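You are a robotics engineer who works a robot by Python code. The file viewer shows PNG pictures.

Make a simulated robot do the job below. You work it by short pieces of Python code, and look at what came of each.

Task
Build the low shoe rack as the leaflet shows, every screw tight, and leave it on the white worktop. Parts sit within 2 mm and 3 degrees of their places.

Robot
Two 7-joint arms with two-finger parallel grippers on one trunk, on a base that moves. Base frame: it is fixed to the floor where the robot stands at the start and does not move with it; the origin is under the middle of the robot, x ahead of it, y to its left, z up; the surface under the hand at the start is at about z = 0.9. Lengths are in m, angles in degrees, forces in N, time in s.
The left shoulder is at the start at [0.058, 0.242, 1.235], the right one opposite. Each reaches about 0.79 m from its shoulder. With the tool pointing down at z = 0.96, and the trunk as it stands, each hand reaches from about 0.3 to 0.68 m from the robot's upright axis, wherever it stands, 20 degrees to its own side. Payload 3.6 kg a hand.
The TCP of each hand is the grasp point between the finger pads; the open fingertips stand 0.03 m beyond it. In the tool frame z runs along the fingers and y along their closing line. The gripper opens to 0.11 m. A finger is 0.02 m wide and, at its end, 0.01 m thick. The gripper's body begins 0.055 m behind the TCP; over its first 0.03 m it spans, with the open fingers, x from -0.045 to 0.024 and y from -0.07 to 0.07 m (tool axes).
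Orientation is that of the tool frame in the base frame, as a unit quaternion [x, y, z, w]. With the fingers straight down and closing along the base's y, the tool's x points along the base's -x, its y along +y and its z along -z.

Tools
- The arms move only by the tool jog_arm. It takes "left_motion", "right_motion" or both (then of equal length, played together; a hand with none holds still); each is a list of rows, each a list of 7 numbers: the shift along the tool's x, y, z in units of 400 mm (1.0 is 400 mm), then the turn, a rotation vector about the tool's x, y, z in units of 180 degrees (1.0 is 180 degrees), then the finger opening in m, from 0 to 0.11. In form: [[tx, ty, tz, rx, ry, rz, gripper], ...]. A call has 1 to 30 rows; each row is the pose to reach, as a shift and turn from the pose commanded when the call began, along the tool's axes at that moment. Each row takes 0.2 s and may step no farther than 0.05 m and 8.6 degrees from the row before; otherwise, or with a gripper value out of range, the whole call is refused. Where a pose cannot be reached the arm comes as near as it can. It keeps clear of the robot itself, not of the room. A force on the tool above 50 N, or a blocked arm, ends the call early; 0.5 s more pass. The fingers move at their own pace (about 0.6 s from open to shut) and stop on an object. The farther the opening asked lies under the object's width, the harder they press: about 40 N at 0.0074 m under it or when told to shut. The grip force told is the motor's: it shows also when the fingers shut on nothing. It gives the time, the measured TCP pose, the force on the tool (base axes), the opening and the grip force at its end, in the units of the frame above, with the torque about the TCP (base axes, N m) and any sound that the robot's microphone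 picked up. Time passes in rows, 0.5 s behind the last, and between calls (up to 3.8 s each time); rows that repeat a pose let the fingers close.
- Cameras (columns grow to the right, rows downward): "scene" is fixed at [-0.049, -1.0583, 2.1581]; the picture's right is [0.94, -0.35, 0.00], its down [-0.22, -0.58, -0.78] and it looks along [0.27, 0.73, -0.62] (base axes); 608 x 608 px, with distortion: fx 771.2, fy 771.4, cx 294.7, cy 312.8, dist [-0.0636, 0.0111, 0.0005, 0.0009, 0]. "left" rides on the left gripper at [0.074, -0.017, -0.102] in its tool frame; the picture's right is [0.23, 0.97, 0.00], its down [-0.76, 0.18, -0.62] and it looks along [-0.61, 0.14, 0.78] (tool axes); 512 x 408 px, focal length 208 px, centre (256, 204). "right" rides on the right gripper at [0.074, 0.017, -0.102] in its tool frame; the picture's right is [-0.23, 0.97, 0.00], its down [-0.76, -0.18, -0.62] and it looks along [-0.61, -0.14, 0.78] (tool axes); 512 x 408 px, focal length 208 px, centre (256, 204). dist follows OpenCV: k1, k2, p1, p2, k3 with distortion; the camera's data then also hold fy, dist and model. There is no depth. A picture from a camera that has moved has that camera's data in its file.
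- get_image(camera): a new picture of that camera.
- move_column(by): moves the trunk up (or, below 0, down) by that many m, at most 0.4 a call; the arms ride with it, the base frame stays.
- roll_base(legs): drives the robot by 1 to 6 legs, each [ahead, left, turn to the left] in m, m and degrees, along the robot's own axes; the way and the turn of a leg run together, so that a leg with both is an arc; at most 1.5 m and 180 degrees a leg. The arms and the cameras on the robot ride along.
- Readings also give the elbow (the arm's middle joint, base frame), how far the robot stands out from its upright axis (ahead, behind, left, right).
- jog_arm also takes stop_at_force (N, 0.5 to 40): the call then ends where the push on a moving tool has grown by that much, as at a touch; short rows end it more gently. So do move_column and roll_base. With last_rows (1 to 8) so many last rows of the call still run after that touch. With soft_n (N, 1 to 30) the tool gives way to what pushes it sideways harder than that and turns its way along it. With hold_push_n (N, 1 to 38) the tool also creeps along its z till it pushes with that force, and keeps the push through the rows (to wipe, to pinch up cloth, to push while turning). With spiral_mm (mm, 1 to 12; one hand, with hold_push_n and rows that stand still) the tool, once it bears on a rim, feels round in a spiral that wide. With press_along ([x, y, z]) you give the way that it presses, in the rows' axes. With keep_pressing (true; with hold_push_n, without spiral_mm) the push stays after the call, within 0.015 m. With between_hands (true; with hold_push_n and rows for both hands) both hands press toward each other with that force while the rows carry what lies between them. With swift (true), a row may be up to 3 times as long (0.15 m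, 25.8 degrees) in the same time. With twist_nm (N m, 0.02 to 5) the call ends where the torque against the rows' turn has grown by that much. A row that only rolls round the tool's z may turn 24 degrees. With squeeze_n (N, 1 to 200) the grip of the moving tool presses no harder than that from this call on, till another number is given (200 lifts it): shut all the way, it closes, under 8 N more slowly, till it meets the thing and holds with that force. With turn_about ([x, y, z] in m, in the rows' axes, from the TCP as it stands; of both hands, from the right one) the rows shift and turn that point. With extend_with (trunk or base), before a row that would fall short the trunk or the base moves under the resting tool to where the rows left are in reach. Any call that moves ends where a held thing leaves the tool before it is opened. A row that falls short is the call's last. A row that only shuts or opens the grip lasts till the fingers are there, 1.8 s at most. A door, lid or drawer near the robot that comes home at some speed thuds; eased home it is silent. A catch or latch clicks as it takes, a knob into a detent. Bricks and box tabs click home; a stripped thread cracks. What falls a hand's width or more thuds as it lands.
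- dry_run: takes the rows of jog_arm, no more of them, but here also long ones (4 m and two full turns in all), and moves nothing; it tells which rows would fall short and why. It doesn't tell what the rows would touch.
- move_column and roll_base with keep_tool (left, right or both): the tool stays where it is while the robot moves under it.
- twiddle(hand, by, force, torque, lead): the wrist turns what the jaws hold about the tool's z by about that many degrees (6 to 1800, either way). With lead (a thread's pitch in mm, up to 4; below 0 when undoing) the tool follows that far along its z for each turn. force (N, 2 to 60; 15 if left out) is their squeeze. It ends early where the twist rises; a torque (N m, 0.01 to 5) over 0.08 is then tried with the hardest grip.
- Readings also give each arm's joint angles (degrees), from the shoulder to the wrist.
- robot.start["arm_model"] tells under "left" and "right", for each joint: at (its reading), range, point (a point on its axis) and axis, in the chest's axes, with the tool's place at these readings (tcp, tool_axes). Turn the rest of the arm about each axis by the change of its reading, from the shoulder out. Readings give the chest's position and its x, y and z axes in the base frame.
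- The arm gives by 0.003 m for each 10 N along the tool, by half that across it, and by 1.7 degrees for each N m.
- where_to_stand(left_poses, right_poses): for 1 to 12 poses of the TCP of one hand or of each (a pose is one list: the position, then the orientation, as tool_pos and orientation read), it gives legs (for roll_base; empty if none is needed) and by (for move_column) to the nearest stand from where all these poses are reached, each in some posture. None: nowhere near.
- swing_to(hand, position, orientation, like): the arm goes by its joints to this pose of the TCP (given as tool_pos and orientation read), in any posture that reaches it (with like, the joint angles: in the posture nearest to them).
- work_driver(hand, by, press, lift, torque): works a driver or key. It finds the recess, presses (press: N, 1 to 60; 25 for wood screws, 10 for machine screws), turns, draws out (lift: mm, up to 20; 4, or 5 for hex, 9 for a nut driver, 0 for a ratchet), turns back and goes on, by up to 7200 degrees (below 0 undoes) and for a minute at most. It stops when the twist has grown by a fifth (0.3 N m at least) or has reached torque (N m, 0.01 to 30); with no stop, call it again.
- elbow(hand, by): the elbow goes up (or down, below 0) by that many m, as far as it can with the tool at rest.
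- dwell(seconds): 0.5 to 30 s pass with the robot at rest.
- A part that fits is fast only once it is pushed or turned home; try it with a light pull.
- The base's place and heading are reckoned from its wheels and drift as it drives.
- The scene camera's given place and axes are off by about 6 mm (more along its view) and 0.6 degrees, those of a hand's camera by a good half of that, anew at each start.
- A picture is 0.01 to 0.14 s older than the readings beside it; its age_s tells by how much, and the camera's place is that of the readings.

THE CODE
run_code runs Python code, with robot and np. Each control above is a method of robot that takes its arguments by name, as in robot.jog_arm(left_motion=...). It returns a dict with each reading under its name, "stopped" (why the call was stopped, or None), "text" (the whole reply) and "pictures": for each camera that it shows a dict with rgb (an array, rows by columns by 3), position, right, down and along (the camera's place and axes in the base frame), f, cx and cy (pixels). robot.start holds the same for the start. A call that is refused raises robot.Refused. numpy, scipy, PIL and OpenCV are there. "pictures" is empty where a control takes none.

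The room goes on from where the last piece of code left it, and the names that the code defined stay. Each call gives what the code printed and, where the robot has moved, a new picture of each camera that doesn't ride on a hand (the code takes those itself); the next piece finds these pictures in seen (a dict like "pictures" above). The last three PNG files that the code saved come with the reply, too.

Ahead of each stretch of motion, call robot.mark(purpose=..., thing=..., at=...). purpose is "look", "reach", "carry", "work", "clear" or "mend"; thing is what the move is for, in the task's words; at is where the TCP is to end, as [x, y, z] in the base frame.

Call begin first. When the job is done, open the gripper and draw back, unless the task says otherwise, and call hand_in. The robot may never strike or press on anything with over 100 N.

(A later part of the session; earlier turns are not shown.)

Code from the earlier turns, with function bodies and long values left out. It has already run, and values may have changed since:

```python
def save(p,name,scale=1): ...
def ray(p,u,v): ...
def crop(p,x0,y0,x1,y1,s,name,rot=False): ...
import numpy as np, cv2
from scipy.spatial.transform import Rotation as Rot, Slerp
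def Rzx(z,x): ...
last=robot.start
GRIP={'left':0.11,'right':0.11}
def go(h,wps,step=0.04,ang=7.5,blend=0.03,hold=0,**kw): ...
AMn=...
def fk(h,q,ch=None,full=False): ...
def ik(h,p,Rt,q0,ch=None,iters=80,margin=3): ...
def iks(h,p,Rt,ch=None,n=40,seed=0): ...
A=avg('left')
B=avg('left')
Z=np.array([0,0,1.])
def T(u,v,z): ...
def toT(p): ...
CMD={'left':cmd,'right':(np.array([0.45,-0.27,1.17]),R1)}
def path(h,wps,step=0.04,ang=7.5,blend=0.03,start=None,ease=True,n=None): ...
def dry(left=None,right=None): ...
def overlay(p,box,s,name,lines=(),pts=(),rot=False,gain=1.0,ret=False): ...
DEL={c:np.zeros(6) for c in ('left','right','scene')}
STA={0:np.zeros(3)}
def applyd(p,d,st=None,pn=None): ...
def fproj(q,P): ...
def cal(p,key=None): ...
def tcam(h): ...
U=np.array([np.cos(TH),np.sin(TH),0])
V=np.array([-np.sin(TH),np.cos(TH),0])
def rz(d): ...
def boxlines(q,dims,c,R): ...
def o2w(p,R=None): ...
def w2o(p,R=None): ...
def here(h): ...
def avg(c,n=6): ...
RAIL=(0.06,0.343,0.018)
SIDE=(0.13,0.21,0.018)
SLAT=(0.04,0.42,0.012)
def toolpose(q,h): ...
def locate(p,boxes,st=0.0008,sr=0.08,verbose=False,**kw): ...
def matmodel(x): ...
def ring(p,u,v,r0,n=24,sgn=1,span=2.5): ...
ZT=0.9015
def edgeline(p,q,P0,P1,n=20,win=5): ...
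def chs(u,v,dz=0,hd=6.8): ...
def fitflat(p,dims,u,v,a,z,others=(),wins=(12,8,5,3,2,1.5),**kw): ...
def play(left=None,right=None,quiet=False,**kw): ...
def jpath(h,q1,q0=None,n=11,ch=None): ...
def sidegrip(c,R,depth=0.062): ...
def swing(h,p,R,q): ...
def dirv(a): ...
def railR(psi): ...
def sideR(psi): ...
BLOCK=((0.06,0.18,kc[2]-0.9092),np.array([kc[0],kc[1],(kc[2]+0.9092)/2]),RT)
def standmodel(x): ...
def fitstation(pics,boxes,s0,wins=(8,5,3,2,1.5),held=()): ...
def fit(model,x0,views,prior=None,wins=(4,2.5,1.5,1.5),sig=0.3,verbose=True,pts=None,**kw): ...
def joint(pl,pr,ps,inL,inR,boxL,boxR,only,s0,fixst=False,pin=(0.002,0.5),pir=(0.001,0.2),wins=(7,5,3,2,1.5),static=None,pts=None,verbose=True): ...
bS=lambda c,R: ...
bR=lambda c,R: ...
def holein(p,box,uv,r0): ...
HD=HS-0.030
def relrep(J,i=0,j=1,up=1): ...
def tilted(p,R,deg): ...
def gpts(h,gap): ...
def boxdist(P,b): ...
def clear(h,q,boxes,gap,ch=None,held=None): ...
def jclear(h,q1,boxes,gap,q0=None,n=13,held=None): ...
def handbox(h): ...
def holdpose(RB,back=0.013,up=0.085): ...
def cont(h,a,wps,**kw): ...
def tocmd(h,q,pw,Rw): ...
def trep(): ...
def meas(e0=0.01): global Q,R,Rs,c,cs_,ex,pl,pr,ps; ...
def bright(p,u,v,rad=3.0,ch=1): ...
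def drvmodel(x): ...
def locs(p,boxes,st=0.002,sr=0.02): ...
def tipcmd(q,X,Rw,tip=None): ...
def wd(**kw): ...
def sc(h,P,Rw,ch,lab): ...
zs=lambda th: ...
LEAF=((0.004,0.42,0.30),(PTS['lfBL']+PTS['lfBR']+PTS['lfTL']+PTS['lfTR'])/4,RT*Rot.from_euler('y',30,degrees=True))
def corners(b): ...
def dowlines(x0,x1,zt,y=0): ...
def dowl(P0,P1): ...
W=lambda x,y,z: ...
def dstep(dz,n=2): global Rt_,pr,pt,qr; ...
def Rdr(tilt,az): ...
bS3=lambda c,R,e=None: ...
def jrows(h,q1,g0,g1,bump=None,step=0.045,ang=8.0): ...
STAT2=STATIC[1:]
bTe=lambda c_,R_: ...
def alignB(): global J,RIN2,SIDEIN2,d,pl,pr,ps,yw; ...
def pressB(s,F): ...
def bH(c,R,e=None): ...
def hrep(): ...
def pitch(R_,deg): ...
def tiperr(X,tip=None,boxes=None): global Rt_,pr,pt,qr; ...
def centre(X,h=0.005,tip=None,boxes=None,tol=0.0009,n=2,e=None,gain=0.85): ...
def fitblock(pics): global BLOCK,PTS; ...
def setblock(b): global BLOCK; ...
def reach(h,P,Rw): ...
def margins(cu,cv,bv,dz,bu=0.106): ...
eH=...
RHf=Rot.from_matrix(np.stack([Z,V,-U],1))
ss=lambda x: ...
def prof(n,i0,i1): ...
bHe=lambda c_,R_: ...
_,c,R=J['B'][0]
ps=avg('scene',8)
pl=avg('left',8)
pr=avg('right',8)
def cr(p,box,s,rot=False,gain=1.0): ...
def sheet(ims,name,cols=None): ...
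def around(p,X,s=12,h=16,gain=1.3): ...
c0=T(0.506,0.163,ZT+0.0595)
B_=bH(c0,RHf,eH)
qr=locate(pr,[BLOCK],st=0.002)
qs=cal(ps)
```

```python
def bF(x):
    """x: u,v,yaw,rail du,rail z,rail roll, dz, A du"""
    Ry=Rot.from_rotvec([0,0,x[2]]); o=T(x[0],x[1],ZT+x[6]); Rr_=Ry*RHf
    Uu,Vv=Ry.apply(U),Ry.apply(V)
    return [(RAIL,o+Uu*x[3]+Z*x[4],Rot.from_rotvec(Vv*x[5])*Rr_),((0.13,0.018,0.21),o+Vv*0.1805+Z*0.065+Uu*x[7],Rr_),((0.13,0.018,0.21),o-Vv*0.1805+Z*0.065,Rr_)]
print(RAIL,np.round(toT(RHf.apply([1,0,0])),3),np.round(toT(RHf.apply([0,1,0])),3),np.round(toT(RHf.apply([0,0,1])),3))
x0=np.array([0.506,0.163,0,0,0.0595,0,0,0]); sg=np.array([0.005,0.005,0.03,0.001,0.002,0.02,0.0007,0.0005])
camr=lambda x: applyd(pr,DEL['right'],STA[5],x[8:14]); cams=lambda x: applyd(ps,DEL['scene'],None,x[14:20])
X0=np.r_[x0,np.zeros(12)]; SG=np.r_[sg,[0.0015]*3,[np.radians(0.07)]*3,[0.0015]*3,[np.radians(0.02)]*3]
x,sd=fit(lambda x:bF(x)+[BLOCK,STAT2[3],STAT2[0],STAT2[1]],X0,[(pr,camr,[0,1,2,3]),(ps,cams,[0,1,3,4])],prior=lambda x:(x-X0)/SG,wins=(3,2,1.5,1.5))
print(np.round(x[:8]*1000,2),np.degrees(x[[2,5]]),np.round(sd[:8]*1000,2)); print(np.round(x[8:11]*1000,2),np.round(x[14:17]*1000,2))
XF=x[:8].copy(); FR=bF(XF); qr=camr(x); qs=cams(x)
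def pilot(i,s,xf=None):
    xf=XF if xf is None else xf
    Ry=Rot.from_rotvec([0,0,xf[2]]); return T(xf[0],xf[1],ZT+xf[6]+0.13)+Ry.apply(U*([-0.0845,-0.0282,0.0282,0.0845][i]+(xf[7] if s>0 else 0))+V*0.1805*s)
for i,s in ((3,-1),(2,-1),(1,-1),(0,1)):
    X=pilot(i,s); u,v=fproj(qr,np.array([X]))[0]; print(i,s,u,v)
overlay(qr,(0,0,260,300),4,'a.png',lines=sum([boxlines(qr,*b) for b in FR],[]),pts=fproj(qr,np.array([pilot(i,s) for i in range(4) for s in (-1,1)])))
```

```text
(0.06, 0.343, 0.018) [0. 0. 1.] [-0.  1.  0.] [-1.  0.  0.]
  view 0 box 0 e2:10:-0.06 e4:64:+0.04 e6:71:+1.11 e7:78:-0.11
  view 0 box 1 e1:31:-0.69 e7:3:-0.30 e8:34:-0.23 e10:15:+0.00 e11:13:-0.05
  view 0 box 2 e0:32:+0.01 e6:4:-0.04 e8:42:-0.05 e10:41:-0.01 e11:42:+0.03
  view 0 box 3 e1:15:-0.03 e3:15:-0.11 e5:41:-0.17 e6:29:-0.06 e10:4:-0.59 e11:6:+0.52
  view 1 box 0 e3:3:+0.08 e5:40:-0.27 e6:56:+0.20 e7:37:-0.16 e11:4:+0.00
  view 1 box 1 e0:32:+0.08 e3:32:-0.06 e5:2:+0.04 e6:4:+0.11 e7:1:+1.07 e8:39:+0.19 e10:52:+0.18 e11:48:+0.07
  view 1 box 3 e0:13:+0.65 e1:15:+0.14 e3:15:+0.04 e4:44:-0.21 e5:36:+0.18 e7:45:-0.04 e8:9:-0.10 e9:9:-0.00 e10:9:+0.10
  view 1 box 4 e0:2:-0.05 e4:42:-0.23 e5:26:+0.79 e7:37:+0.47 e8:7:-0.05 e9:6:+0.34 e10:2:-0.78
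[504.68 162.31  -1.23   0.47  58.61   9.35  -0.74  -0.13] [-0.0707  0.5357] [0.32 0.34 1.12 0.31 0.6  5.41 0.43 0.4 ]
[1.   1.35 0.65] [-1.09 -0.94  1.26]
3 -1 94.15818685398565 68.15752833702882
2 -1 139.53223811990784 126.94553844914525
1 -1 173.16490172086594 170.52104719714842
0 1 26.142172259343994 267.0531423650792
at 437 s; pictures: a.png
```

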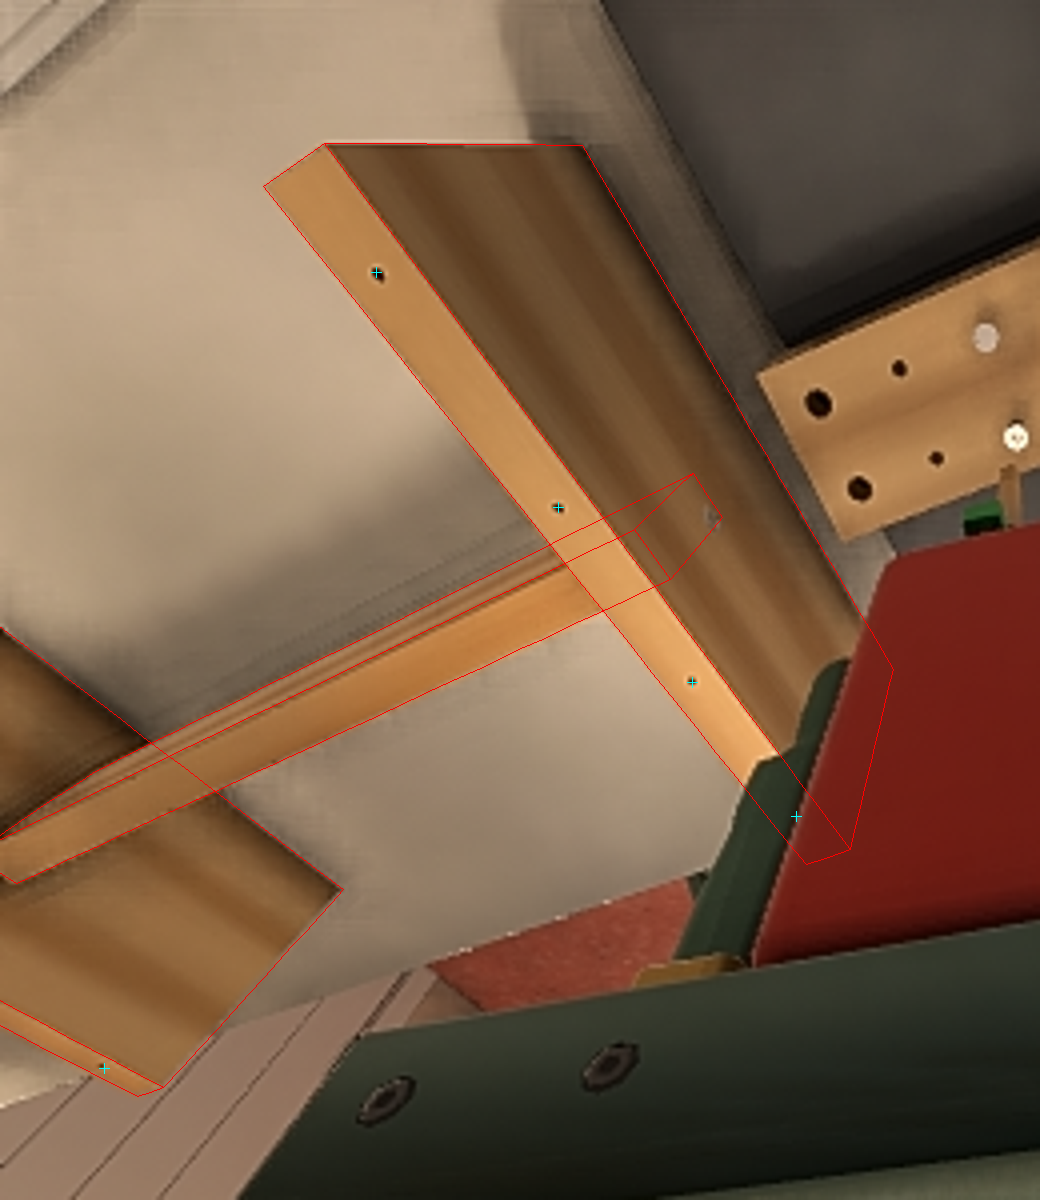

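```python
print([ (b[0],np.round(toT(b[1]),4)) for b in STAT2]); print(CMD['left'][0],GRIP)
ql=locate(pl,[STAT2[0],STAT2[1]],st=0.002)
S1b=STAT2[0]; ax=S1b[2].apply([0,1,0]); ax=ax*np.sign(ax@V); print(toT(ax),S1b[2].apply([0,0,1]))
Rg=Rzx(-Z,-ax); G1p=S1b[1]*[1,1,0]+ax*0.018+Z*(0.9333+0.030-0.0095)
pc,Rc=tocmd('left',ql,G1p+Z*0.022,Rg)
a=path('left',[(pc+Z*0.03-ax*0.02,Rc,0.046),(pc,Rc,0.046)],step=0.035)
dry(left=a); print(len(a))
robot.mark(purpose='reach',thing='first slat',at=[float(x) for x in pc-Z*0.022])
play(left=a)
pl=avg('left',6); ql=locate(pl,[STAT2[0],STAT2[1]],st=0.002,verbose=True); pt,Rt_=toolpose(ql,'left'); print('err',toT(pt-G1p)*1000,np.degrees(toT((Rt_*Rg.inv()).as_rotvec())))
overlay(ql,(100,0,420,260),4,'a.png',lines=sum([boxlines(ql,*b) for b in STAT2[:2]],[]))
```

```text
[((np.float64(0.04056562942059617), np.float64(0.41860607242644204), np.float64(0.02428621204076003)), array([0.5339, 0.6509, 0.9213])), ((np.float64(0.04056562942059617), np.float64(0.41860607242644204), np.float64(0.02428621204076003)), array([0.5899, 0.6665, 0.9213])), ((0.06, 0.18, np.float64(0.036744892438904886)), array([ 0.4984, -0.1435,  0.9276])), ((0.07, 0.17, 0.072), array([ 0.6668, -0.164 ,  0.9452]))]
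[0.4738 0.5781 1.06  ] {'left': 0.05, 'right': 0.0}
  pose fix [ 0.1379 -0.0044 -0.6856] [ 0.0003 -0.0008  0.0391]
[0.0487 0.9988 0.    ] [0. 0. 1.]
every row is in reach
7
t 439.4 stopped: None
  left [0.4547 0.7296 0.977 ] [ 0.733 -0.68  -0.002 -0.004] F [-0.3, -0.2, 0.2] M [0.0, -0.03, 0.03] gap 0.0461 0.0 q [105.0, 67.9, -120.2, 101.4, -114.2, 81.6, -83.7]
  | left joints allow a turn about the tool's z of: [90.0, -260.0]
left cmd [0.4556 0.7276 0.9777] meas-cmd [-0.8946  1.9675 -0.7078] [ 0.291  -0.0673  0.0319]
  view 0 box 0 e5:45:+0.14 e7:21:+0.86
  view 0 box 1 e4:23:-0.30 e5:19:-0.27 e7:40:+0.14
  pose fix [-0.8039 -0.3183 -1.5492] [0.0005 0.0145 0.0205]
err [-0.7418  3.4699 22.7747] [ 0.4248 -0.128   0.1763]
at 439 s; pictures: scene, a.png
```

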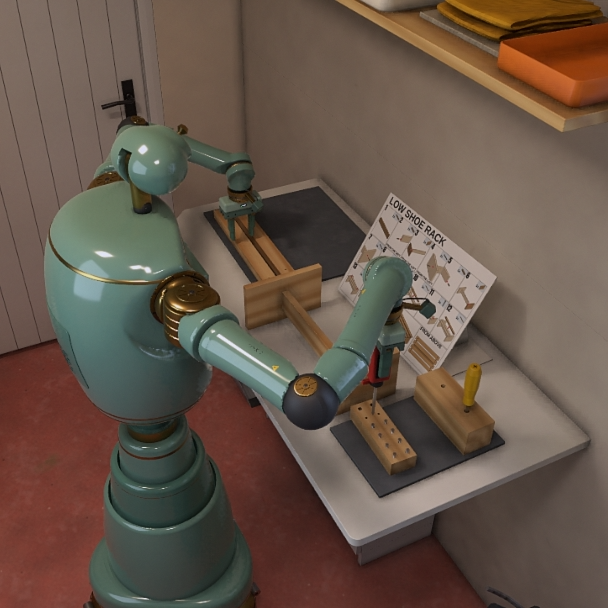

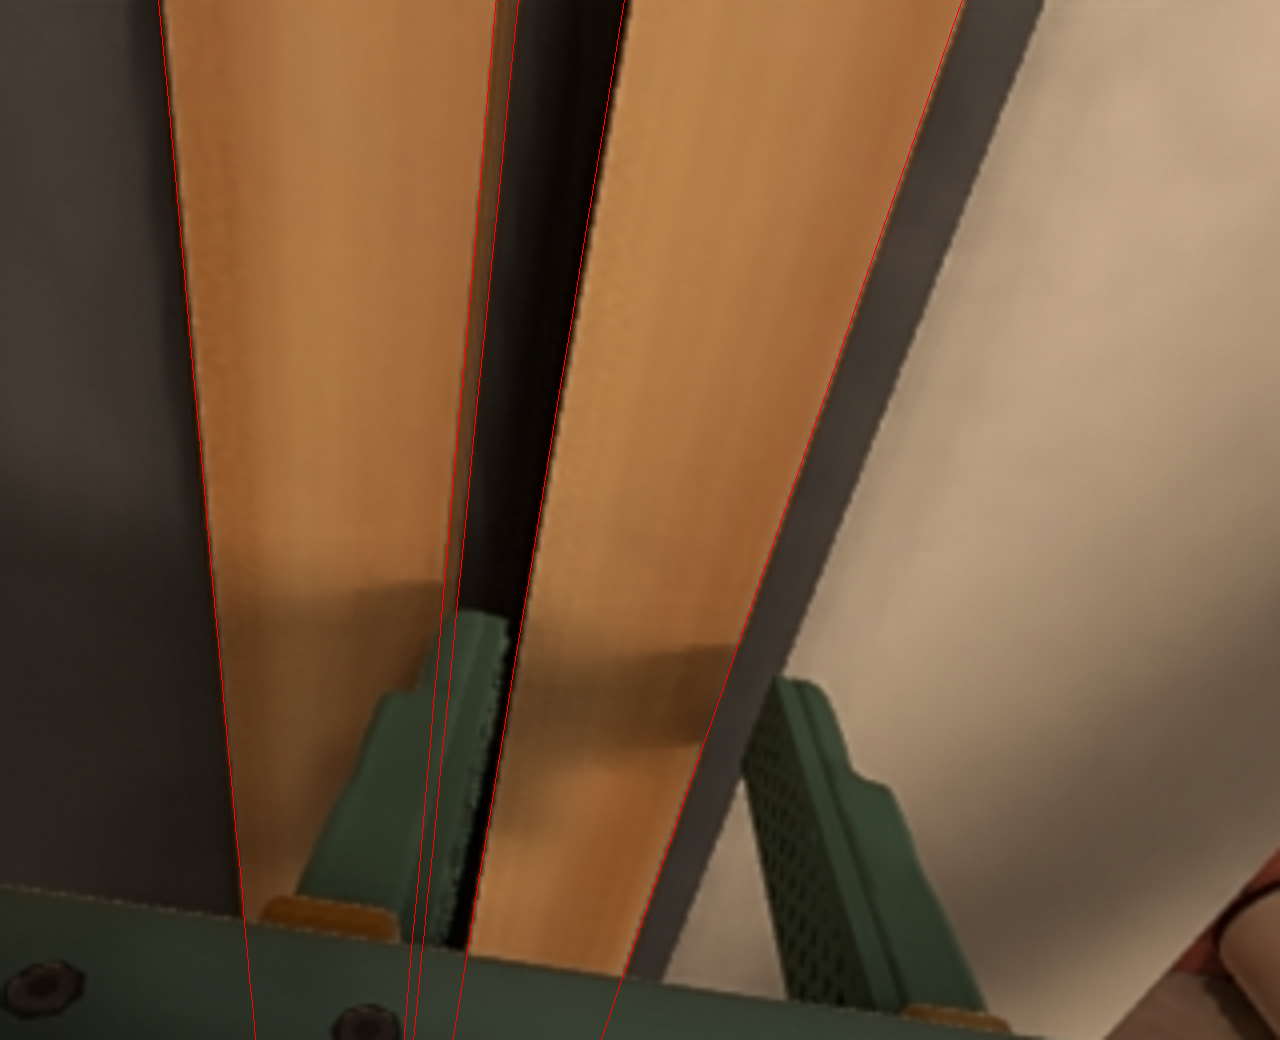

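```python
pc,Rc=CMD['left']; pg=pc+U*0.0007-Z*0.0226
r=go('left',[(pg,None)],step=0.012,stop_at_force=6)
if not r['stopped']:
    r=play(left=[(pg,Rc,0.0)]*2,squeeze_n=200)
    pl=avg('left',6); save(pl,'a.png',2)
```

```text
t 440.8 stopped: None
  left [0.4567 0.729  0.9555] [ 0.733 -0.68  -0.002 -0.004] F [-0.3, 0.8, -0.3] M [0.0, 0.01, -0.01] gap 0.0461 0.1 q [101.6, 66.7, -120.0, 100.1, -114.2, 78.1, -81.9]
  | left joints allow a turn about the tool's z of: [90.0, -260.0]
left cmd [0.4563 0.7277 0.9551] meas-cmd [0.4104 1.2846 0.3922] [ 0.291  -0.0673  0.0319]
t 441.8 stopped: None
  left [0.457  0.729  0.9557] [ 0.733 -0.68  -0.003 -0.004] F [0.3, 0.0, 1.6] M [-0.01, -0.01, 0.03] gap 0.039 40.5 q [101.6, 66.6, -120.0, 100.0, -114.1, 78.2, -82.0]
  | left joints allow a turn about the tool's z of: [90.0, -260.0]
left cmd [0.4563 0.7277 0.9551] meas-cmd [0.7104 1.2846 0.5922] [0.369  0.0167 0.0321]
at 442 s; pictures: scene, a.png
```

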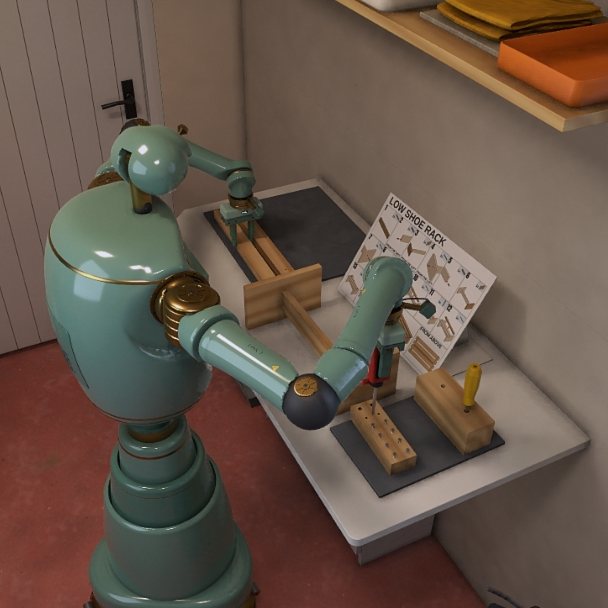

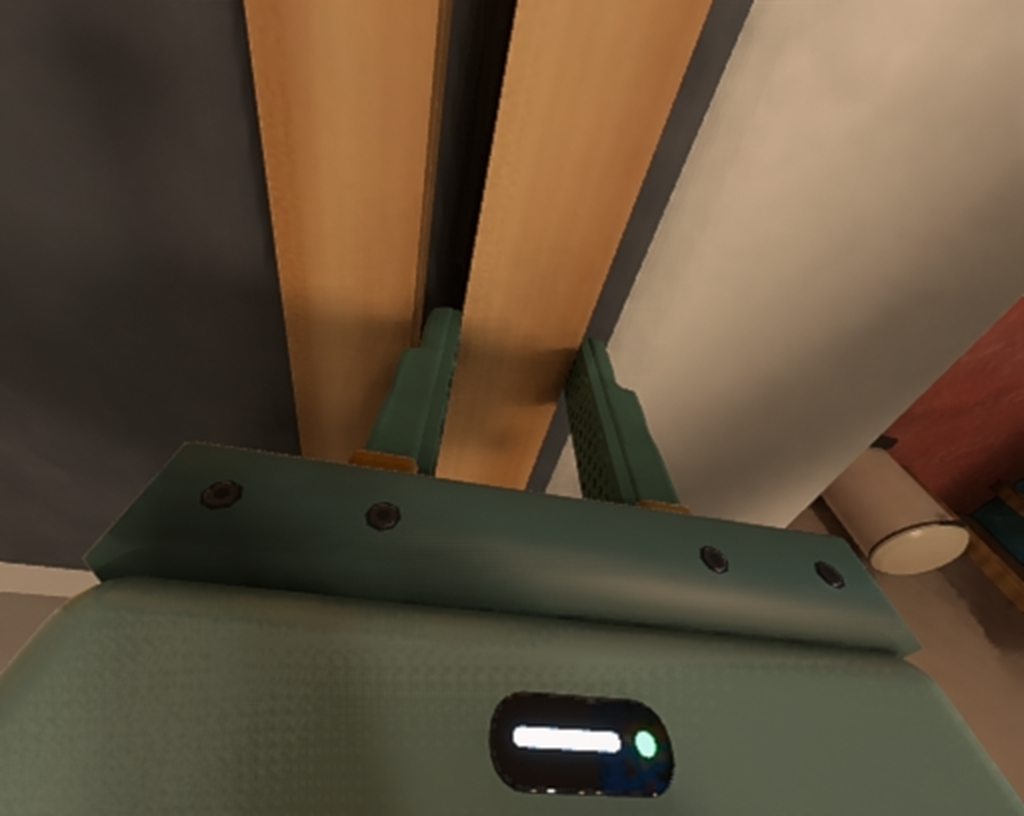

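```python
pc,Rc=CMD['left']; RS=Rzx(-Z,-V)
p1,R1=w2o(T(0.47,0.54,1.115),RS)
a=path('left',[(pc+Z*0.012,None),(pc+Z*0.12-V*0.03-U*0.01,None),(p1,R1)],step=0.035)
robot.mark(purpose='carry',thing='first slat',at=[float(x) for x in p1])
play(left=a)
pl=avg('left',6); ps=avg('scene',6); save(pl,'a.png',2); ql=cal(pl)
X=S1b[1]-ax*0.1805; X[2]=0.9213; u,v=fproj(ql,np.array([X]))[0]; print(u,v); crop(pl,int(u)-60,int(v)-50,int(u)+60,int(v)+40,8,'b.png')
```

```text
t 444.1 stopped: None
  left [0.408  0.5909 1.1154] [ 0.748 -0.663  0.001  0.   ] F [-0.8, 0.0, -0.5] M [0.06, 0.0, 0.04] gap 0.039 40.1 q [121.0, 62.9, -111.5, 126.5, -111.3, 102.1, -61.2]
  | left joints allow a turn about the tool's z of: [110.0, -240.0]
left cmd [0.4068 0.5902 1.115 ] meas-cmd [1.1536 0.7284 0.4   ] [-0.0761 -0.0858  0.0308]
223.19447156186274 35.80901168030289
at 444 s; pictures: scene, a.png, b.png
```

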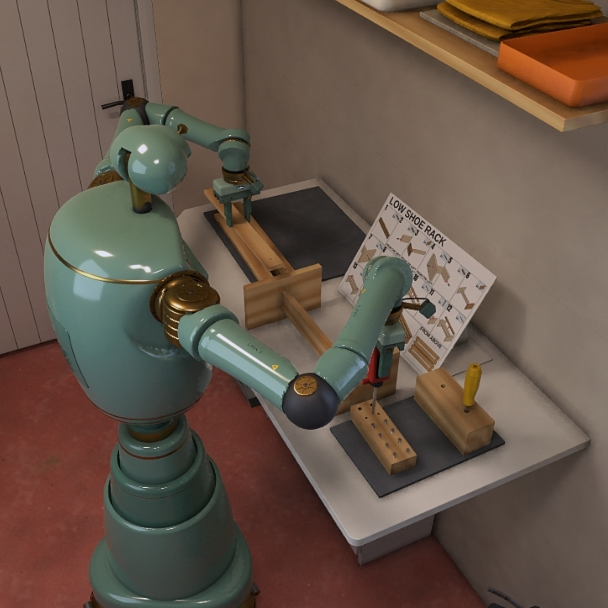

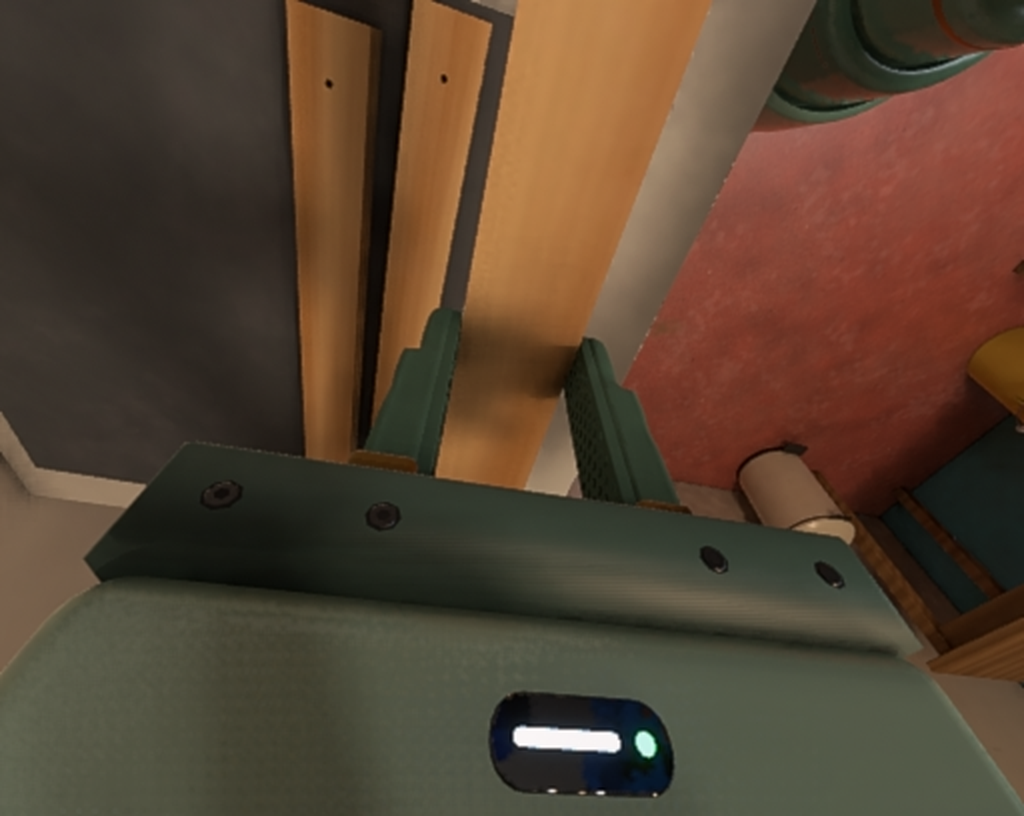

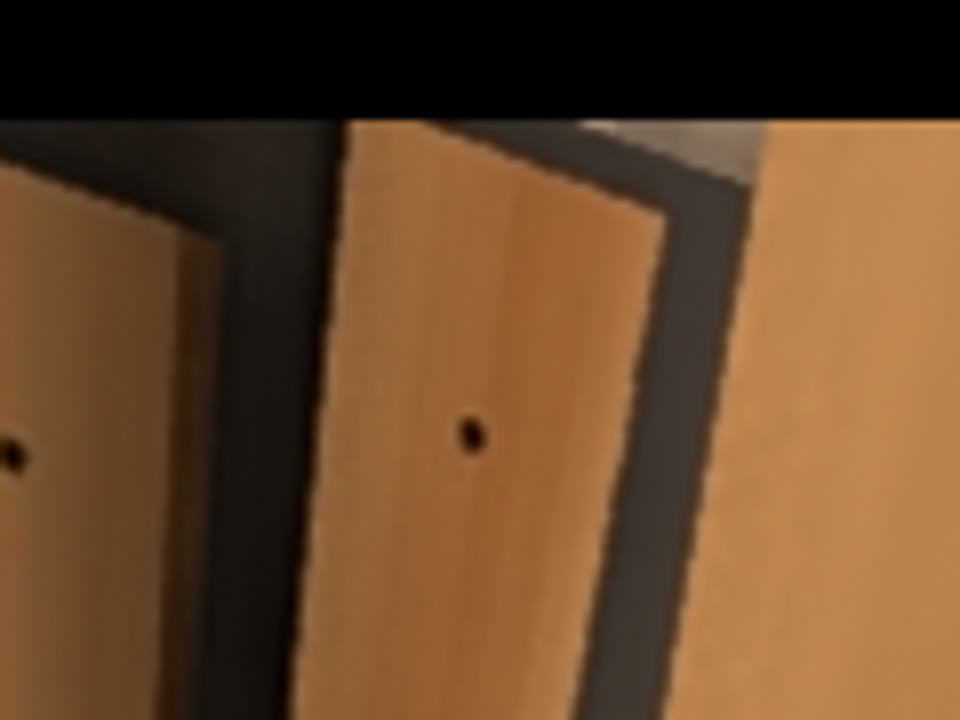

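```python
inS=(np.array([0.0215,0,0.0265]),Rot.from_matrix(np.array([[0,1,0],[1,0,0],[0,0,-1.]])))  # slat in left tool (x: width, y: length)
print(toT(RS.apply(inS[0])),toT((RS*inS[1]).apply([0,0,1])),toT((RS*inS[1]).apply([0,1,0])))
qR=np.array(last['right_joints']) if 'right_joints' in last else None
print([k for k in last if 'joint' in k or 'chest' in k])
```

```text
[ 0.     -0.0215 -0.0265] [0. 0. 1.] [ 0. -1.  0.]
['left_joint angles', 'right_joint angles', "left joints allow a turn about the tool's z of", 'chest position', 'chest axes']
at 444 s; pictures: none, as the robot has not moved
```

```python
qR=np.array(last['right_joint angles']); qL=np.array(last['left_joint angles'])
print(np.round([toT(x) for x in o2w(np.array(fk('right',qR,None,True)[2]))],3), toT(o2w(here('right')[0])))
pr=avg('right',4); qr=cal(pr)
rg=AMn['left']['rg']; print(rg.T)
for th in (55,65,75):
  for hole in ((0.44,0.16,1.08),(0.44,0.10,1.08),(0.44,0.08,1.04),(0.45,0.05,1.10)):
    Rl=Rot.from_rotvec(-U*np.radians(th))*RS; n=Rl.apply([0,0,1]); X=T(*hole); tcp=X-Rl.apply(inS[0]+[-0.1805,0,0.006])
    d=qr['position']-X; uv=fproj(qr,np.array([X,X+Rl.apply([0.004,0,0]),X+Rl.apply([0,0.004,0])]))
    p_,R_=w2o(tcp,Rl); q,e=ik('left',p_,R_,qL)
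    print(th,hole,'tcp',np.round(toT(tcp),3),'n',np.round(toT(n),2),'cos %.2f'%(n@d/np.linalg.norm(d)),'px',np.round(uv[0]),'radii px',np.round(np.linalg.svd(uv[1:]-uv[0])[1],1),'top',np.round(toT(X+Rl.apply([0.39,0,0])),2),'ik %.4f m %.0f'%(e,np.min(np.minimum(q-rg[:,0],rg[:,1]-q))),np.round(q))
```

```text
[[ 0.157  0.093  1.263]
 [ 0.157  0.025  1.263]
 [ 0.177 -0.066  1.261]
 [ 0.249 -0.274  1.265]
 [ 0.336 -0.242  1.29 ]
 [ 0.485 -0.124  1.337]
 [ 0.485 -0.124  1.282]] [ 0.484  -0.1246  1.1472]
[[ -66.  -23. -147.    2. -164. -164. -172.]
 [ 170.  147.  147.  144.  164.  164.  172.]]
55 (0.44, 0.16, 1.08) tcp [0.44  0.095 1.229] n [-0.   -0.82 -0.57] cos 0.43 px [ 68. 258.] radii px [3.3 1.7] top [ 0.44 -0.06  1.4 ] ik 0.0000 m 33 [ 103.   10.  -83.  110. -105.   48.    3.]
55 (0.44, 0.1, 1.08) tcp [0.44  0.035 1.229] n [-0.   -0.82 -0.57] cos 0.35 px [101. 246.] radii px [3.3 1.3] top [ 0.44 -0.12  1.4 ] ik 0.0000 m 22 [ 102.   -1.  -83.   99. -107.   49.    2.]
55 (0.44, 0.08, 1.04) tcp [0.44  0.015 1.189] n [-0.   -0.82 -0.57] cos 0.22 px [128. 220.] radii px [3.  0.7] top [ 0.44 -0.14  1.36] ik 0.0001 m 19 [  97.   -4.  -85.   96. -113.   47.    3.]
55 (0.45, 0.05, 1.1) tcp [ 0.45  -0.015  1.249] n [-0.   -0.82 -0.57] cos 0.30 px [117. 243.] radii px [3.8 1.3] top [ 0.45 -0.17  1.42] ik 0.0001 m 13 [ 104.  -10.  -81.   85. -103.   51.   -5.]
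65 (0.44, 0.16, 1.08) tcp [0.44  0.122 1.238] n [-0.   -0.91 -0.42] cos 0.57 px [ 68. 258.] radii px [3.2 2.2] top [ 0.44 -0.    1.43] ik 0.0000 m 27 [ 100.   18.  -84.  117. -107.   35.    9.]
65 (0.44, 0.1, 1.08) tcp [0.44  0.062 1.238] n [-0.   -0.91 -0.42] cos 0.49 px [101. 246.] radii px [3.3 1.9] top [ 0.44 -0.06  1.43] ik 0.0000 m 30 [ 100.    7.  -84.  108. -112.   37.   11.]
65 (0.44, 0.08, 1.04) tcp [0.44  0.042 1.198] n [-0.   -0.91 -0.42] cos 0.38 px [128. 220.] radii px [3.  1.2] top [ 0.44 -0.08  1.39] ik 0.0000 m 27 [  94.    4.  -86.  105. -119.   36.   12.]
65 (0.45, 0.05, 1.1) tcp [0.45  0.012 1.258] n [-0.   -0.91 -0.42] cos 0.45 px [117. 243.] radii px [3.7 2. ] top [ 0.45 -0.11  1.45] ik 0.0000 m 21 [ 101.   -2.  -82.   96. -107.   39.    5.]
75 (0.44, 0.16, 1.08) tcp [0.44  0.15  1.242] n [ 0.   -0.97 -0.26] cos 0.70 px [ 68. 258.] radii px [3.2 2.7] top [0.44 0.06 1.46] ik 0.0000 m 21 [  96.   26.  -85.  123. -112.   23.   14.]
75 (0.44, 0.1, 1.08) tcp [0.44  0.09  1.242] n [ 0.   -0.97 -0.26] cos 0.62 px [101. 246.] radii px [3.3 2.5] top [ 0.44 -0.    1.46] ik 0.0001 m 29 [  94.   14.  -84.  115. -121.   27.   19.]
75 (0.44, 0.08, 1.04) tcp [0.44  0.07  1.202] n [ 0.   -0.97 -0.26] cos 0.52 px [128. 220.] radii px [3.  1.7] top [ 0.44 -0.02  1.42] ik 0.0000 m 32 [  86.   11.  -84.  112. -128.   28.   18.]
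75 (0.45, 0.05, 1.1) tcp [0.45  0.04  1.262] n [ 0.   -0.97 -0.26] cos 0.59 px [117. 243.] radii px [3.7 2.6] top [ 0.45 -0.05  1.48] ik 0.0000 m 28 [  97.    5.  -83.  104. -116.   27.   16.]
at 444 s; pictures: none, as the robot has not moved
```

```python
def slatpose(p,R): 
    p,R=o2w(p,R); return (SLAT,p+R.apply(inS[0]),R*inS[1])
def slatclear(a,boxes):
    out=[]
    for p,R,g in a:
        b=slatpose(p,R); P=b[1]+b[2].apply(np.array([[x,y,z] for x in (-.02,.02) for y in np.linspace(-.21,.21,43) for z in (-.006,.006)]))
        out.append([boxdist(P,bb).min() for bb in boxes])
    return np.round(np.array(out).min(0),3)
Rl=Rot.from_rotvec(-U*np.radians(72))*RS; X=T(0.44,0.165,1.10); tcp=X-Rl.apply(inS[0]+[-0.1805,0,0.006])
print(fproj(qr,np.array([X])))
pm,Rm=w2o(T(0.455,0.35,1.225),Rot.from_rotvec(-U*np.radians(34))*RS); pe,Re=w2o(tcp,Rl)
a=path('left',[(pm,Rm),(pe,Re)],step=0.04,blend=0.08); print(len(a),slatclear(a,FR+[LEAF]+handbox('right')))
r=dry(left=a)
if 'every row' in r['text'] and slatclear(a,FR).min()>0.025:
    robot.mark(purpose='look',thing='underside of the first slat',at=[float(x) for x in pe])
    play(left=a)
    pr=avg('right',8); ps=avg('scene',8); qr=cal(pr); u,v=fproj(qr,np.array([X]))[0]
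    save(pr,'a.png',2); sheet([cr(pr,(max(0,int(u)-50),int(v)-40,int(u)+50,int(v)+40),10,gain=1.5)],'b.png')
```

```text
[[ 53.8325 272.1367]]
12 [0.087 0.043 0.187 0.268 0.122 0.239 0.192]
every row is in reach
t 447.0 stopped: None
  left [0.4239 0.2005 1.2575] [ 0.606 -0.537  0.438  0.391] F [-0.5, 0.1, -1.0] M [0.02, 0.01, 0.0] gap 0.039 40.5 q [97.7, 25.0, -81.6, 121.8, -105.2, 29.8, 7.9]
  | left joints allow a turn about the tool's z of: [260.0, -220.0]
left cmd [0.4241 0.1962 1.2613] meas-cmd [-0.1564  4.3198 -3.761 ] [ 0.0818  0.2105 -0.0994]
at 447 s; pictures: scene, a.png, b.png
```

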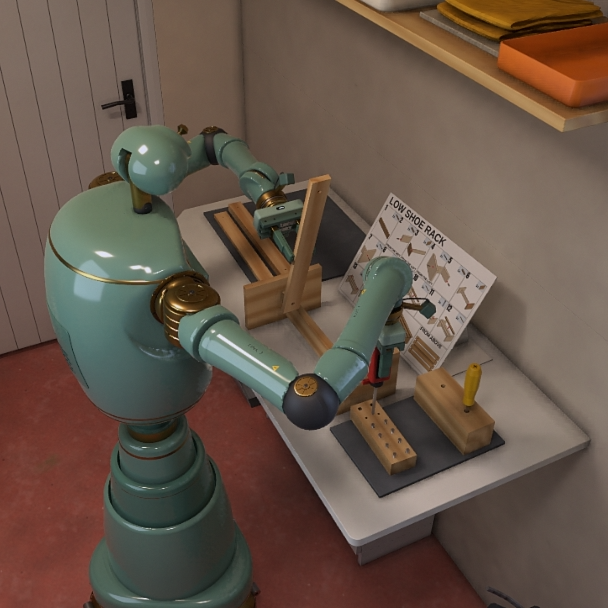

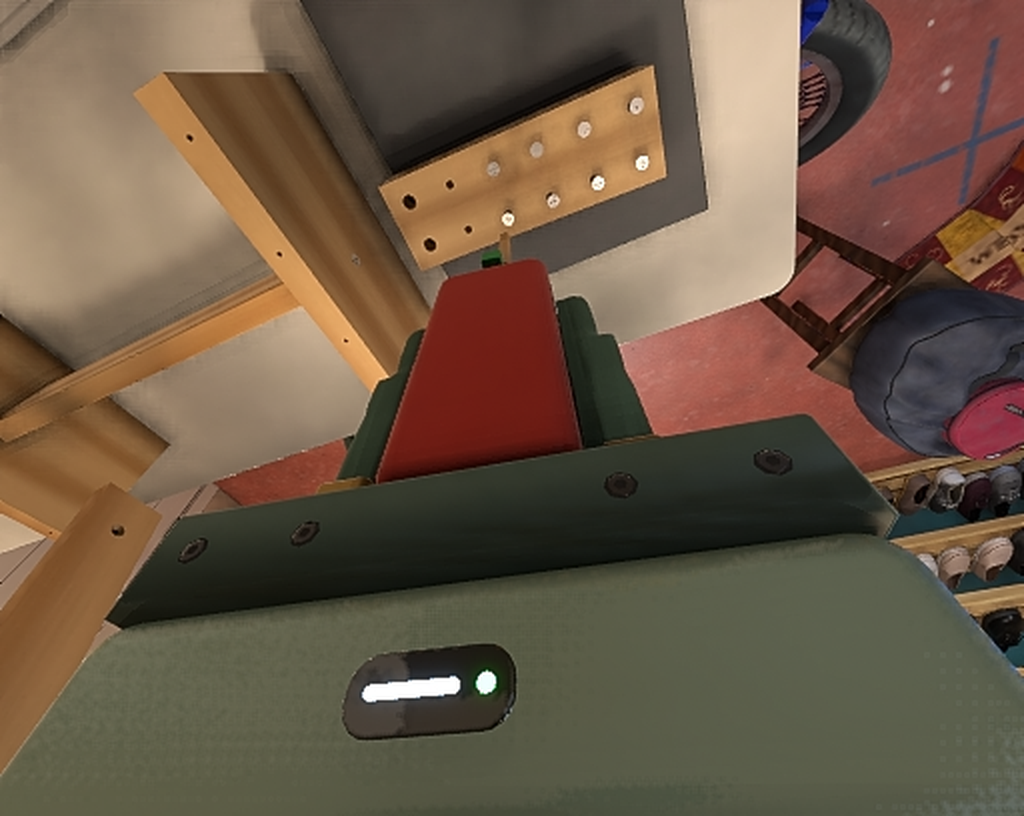

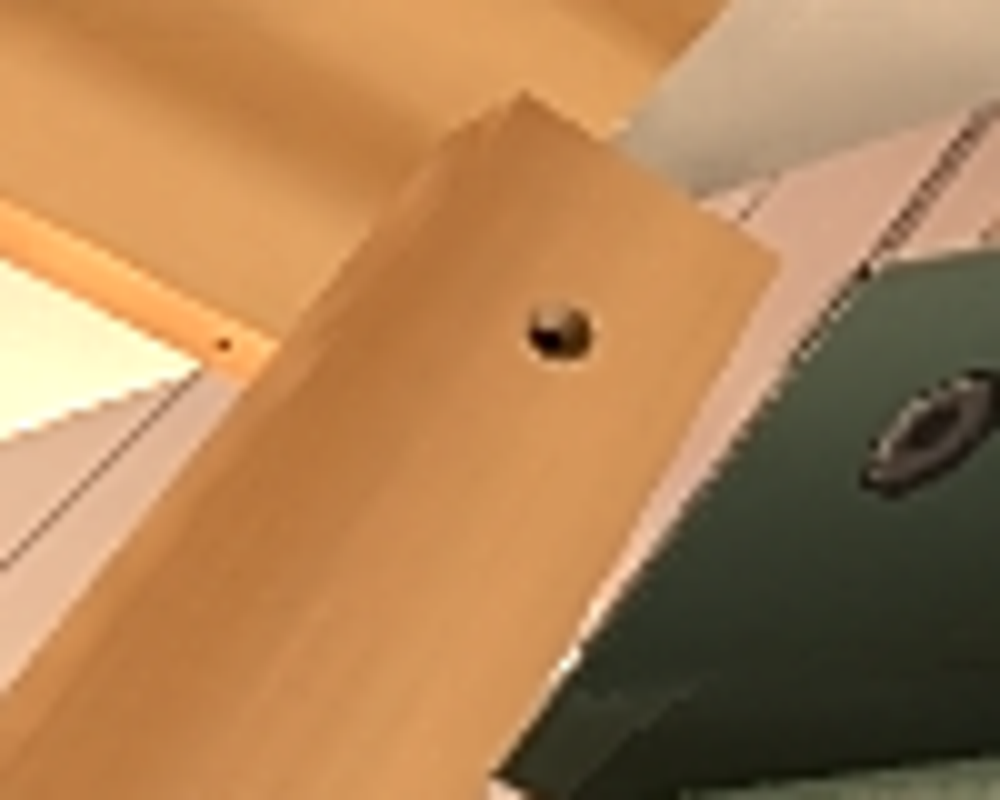

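```python
pl=avg('left',6); crop(pl,160,140,360,260,6,'a.png')
tc=tcam('left')
def onx(u,v,x):
    d=ray(tc,u,v); o=np.array(tc['position']); return o+d*(x-o[0])/d[0]
for nm,(u,v) in dict(tipin=(460,312),tipout=(430,310),stepin=(420,346),stepout=(405,350),mid=(385,400),base=(366,450),rtipin=(585,338),rtipout=(604,343),rstepin=(616,384),rstepout=(636,391),rbase=(678,505)).items(): print(nm,np.round(onx(u/2,v/2,0.01)*1000,1))
qL=np.array(last['left_joint angles'])
RU=Rzx(-V,Z); RDn=Rzx(-V,-Z)
for u in (0.42,0.45,0.477,0.533,0.59):
    p_,R_=w2o(T(u,0.382,1.041),RU); out=iks('left',p_,R_,n=24)
    print(u,[(round(m),np.round(q).astype(int).tolist(),np.round(toT(o2w(e)),2).tolist()) for m,q,e in out[:3]])
```

```text
tipin [ 10.  -21.1  29.4]
tipout [ 10.  -30.7  26.4]
stepin [ 10.  -30.1   3.3]
stepout [ 10.  -33.6  -0.2]
mid [ 10.  -33.7 -23. ]
base [ 10.  -33.7 -39.6]
rtipin [10. 23. 29.]
rtipout [10.  29.9 28.1]
rstepin [10.  29.   2.9]
rstepout [10.  35.   1.1]
rbase [ 10.   33.9 -41.8]
0.42 [(24, [-1, 7, 7, 120, -118, 114, -104], [0.15, 0.55, 0.95]), (24, [-2, 19, 0, 120, -103, 97, -99], [0.14, 0.61, 0.96]), (24, [10, 53, -32, 120, -58, 56, -106], [0.19, 0.75, 1.06])]
0.45 [(30, [4, 10, 5, 114, -115, 110, -103], [0.17, 0.56, 0.95]), (30, [4, 20, -3, 114, -101, 95, -98], [0.17, 0.61, 0.97]), (30, [4, 23, -5, 114, -98, 92, -98], [0.17, 0.63, 0.97])]
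0.477 [(35, [9, 21, -6, 109, -99, 94, -99], [0.2, 0.62, 0.97]), (35, [9, 20, -5, 109, -100, 95, -99], [0.2, 0.61, 0.97]), (35, [9, 12, 1, 109, -111, 107, -102], [0.2, 0.58, 0.96])]
0.533 [(48, [45, 50, -61, 96, -40, 60, -118], [0.3, 0.73, 1.1]), (48, [31, 43, -40, 96, -60, 68, -107], [0.28, 0.71, 1.05]), (48, [50, 52, -69, 96, -33, 58, -122], [0.31, 0.74, 1.12])]
0.59 [(60, [41, 37, -44, 81, -62, 75, -112], [0.32, 0.68, 1.06]), (48, [57, 44, -72, 81, -33, 66, -124], [0.35, 0.71, 1.12]), (47, [59, 45, -74, 81, -32, 66, -125], [0.35, 0.71, 1.12])]
at 447 s; pictures: a.png
```

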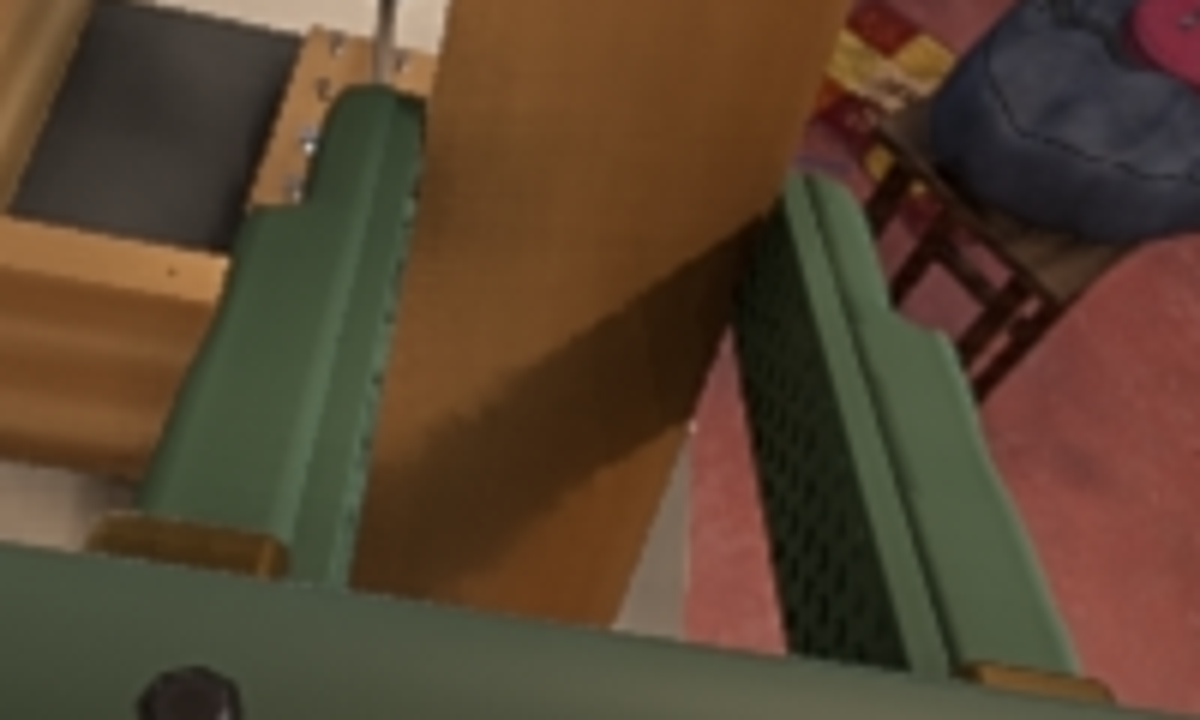

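```python
ZTOP=ZT+XF[6]+0.13; print(ZTOP)
UL=0.47; VL=XF[1]+0.015
pL=T(UL,VL,ZTOP+0.006)-RS.apply(inS[0])
W=lambda p,R,g=None: (*w2o(p,R),g)
a=path('left',[W(T(0.455,0.185,1.17),Rot.from_rotvec(-U*np.radians(22))*RS),W(pL+Z*0.035,RS),W(pL+Z*0.006,RS)],step=0.04,blend=0.03)
print(len(a),slatclear(a[:-2],FR+[LEAF]+handbox('right')+[((0.06,0.06,0.3),T(0.484,-0.1246,1.13),Rot.identity())]))
# whole sequence, dry
seq=[W(pL+Z*0.03,RS,0.06),W(T(UL,0.3,1.13),Rot.from_rotvec(-U*np.radians(20))*RS*rz(40),0.06),W(T(UL,0.42,1.12),Rot.from_rotvec(-U*np.radians(55))*RS*rz(110),0.06),W(T(UL,0.44,1.04),RDn,0.06),W(T(UL,0.39,1.04),RDn,0.06),W(T(UL,0.39,1.09),RDn,0.06),W(T(0.45,0.39,1.09),RDn*rz(-90),0.06),W(T(0.42,0.38,1.09),RU,0.06),W(T(0.42,0.38,1.045),RU,0.06)]
q=qL.copy()
for p_,R_,g in path('left',seq,step=0.08,ang=20):
    q,e=ik('left',p_,R_,q); print(np.round(toT(o2w(p_)),2),np.round(q).astype(int),'%.4f'%e,np.round(toT(o2w(fk('left',q,None,True)[2][3])),2))
dry(left=seq)
```

```text
1.0307624098704522
12 [0.072 0.034 0.067 0.252 0.01  0.111 0.027 0.051]
[0.44 0.15 1.24] [103  24 -85 119 -98  37   1] 0.0000 [0.44 0.61 1.31]
[0.45 0.17 1.19] [111  19 -93 114 -92  52  -8] 0.0000 [0.44 0.58 1.34]
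[0.46 0.18 1.15] [ 117   11 -100  107  -90   66  -15] 0.0000 [0.44 0.54 1.37]
[0.47 0.2  1.1 ] [ 120    0 -109   98  -89   78  -23] 0.0000 [0.44 0.48 1.38]
[0.47 0.24 1.11] [ 121   10 -109  108  -92   73  -34] 0.0001 [0.44 0.53 1.39]
[0.47 0.28 1.12] [ 120   24 -108  117  -91   67  -54] 0.0000 [0.42 0.61 1.38]
[0.47 0.32 1.13] [ 119   36 -108  125  -92   61  -73] 0.0000 [0.4  0.67 1.36]
[0.47 0.35 1.13] [ 116   48 -108  130  -93   53  -93] 0.0000 [0.37 0.72 1.33]
[0.47 0.38 1.12] [ 111   60 -108  131  -85   47 -123] 0.0002 [0.33 0.76 1.3 ]
[0.47 0.41 1.12] [ 102   68 -103  128  -69   47 -164] 0.0000 [0.29 0.79 1.27]
[0.47 0.42 1.11] [  62   70  -63  134  -90   49 -164] 0.0429 [0.27 0.79 1.2 ]
[0.47 0.43 1.09] [ 106   71 -125  138  -89    9 -166] 0.0686 [0.27 0.8  1.27]
[0.47 0.43 1.07] [ 110   67 -140  119 -151  -43 -100] 0.0001 [0.29 0.79 1.28]
[0.47 0.44 1.05] [  94   65 -130  110 -145  -57 -119] 0.0000 [0.3  0.78 1.24]
[0.47 0.4  1.05] [  89   59 -126  110 -142  -55 -130] 0.0000 [0.33 0.77 1.23]
[0.47 0.39 1.09] [  97   61 -127  116 -142  -50 -120] 0.0000 [0.32 0.77 1.25]
[0.46 0.39 1.09] [ 100   60 -131  117 -139  -51 -103] 0.0001 [0.32 0.77 1.26]
[0.46 0.39 1.09] [ 103   60 -136  118 -136  -52  -87] 0.0001 [0.33 0.77 1.26]
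[0.46 0.39 1.09] [ 106   59 -140  119 -132  -53  -70] 0.0001 [0.33 0.77 1.27]
[0.45 0.39 1.09] [ 109   57 -144  120 -129  -54  -53] 0.0001 [0.33 0.76 1.28]
[0.45 0.39 1.09] [ 108   58 -144  121 -129  -53  -35] 0.0002 [0.33 0.76 1.28]
[0.44 0.39 1.09] [ 108   58 -144  122 -130  -52  -17] 0.0002 [0.33 0.77 1.28]
[0.43 0.38 1.09] [ 108   59 -144  124 -130  -51    1] 0.0002 [0.33 0.77 1.28]
[0.43 0.38 1.09] [ 108   59 -144  125 -130  -49   20] 0.0002 [0.32 0.77 1.28]
[0.42 0.38 1.08] [ 105   58 -144  124 -129  -50   34] 0.0000 [0.33 0.77 1.27]
[0.42 0.38 1.04] [  99   56 -143  120 -128  -52   30] 0.0000 [0.34 0.76 1.25]
left hand would fall short: row 3, 4, 5, 6, 7 (row 3: joint 7 at its end (1 is at the shoulder); short by 0.004 m and 2.0 degrees; another posture of the arm reaches the last pose; with extend_with the robot looks for a place from which the rows are in reach)
at 447 s; pictures: scene
```

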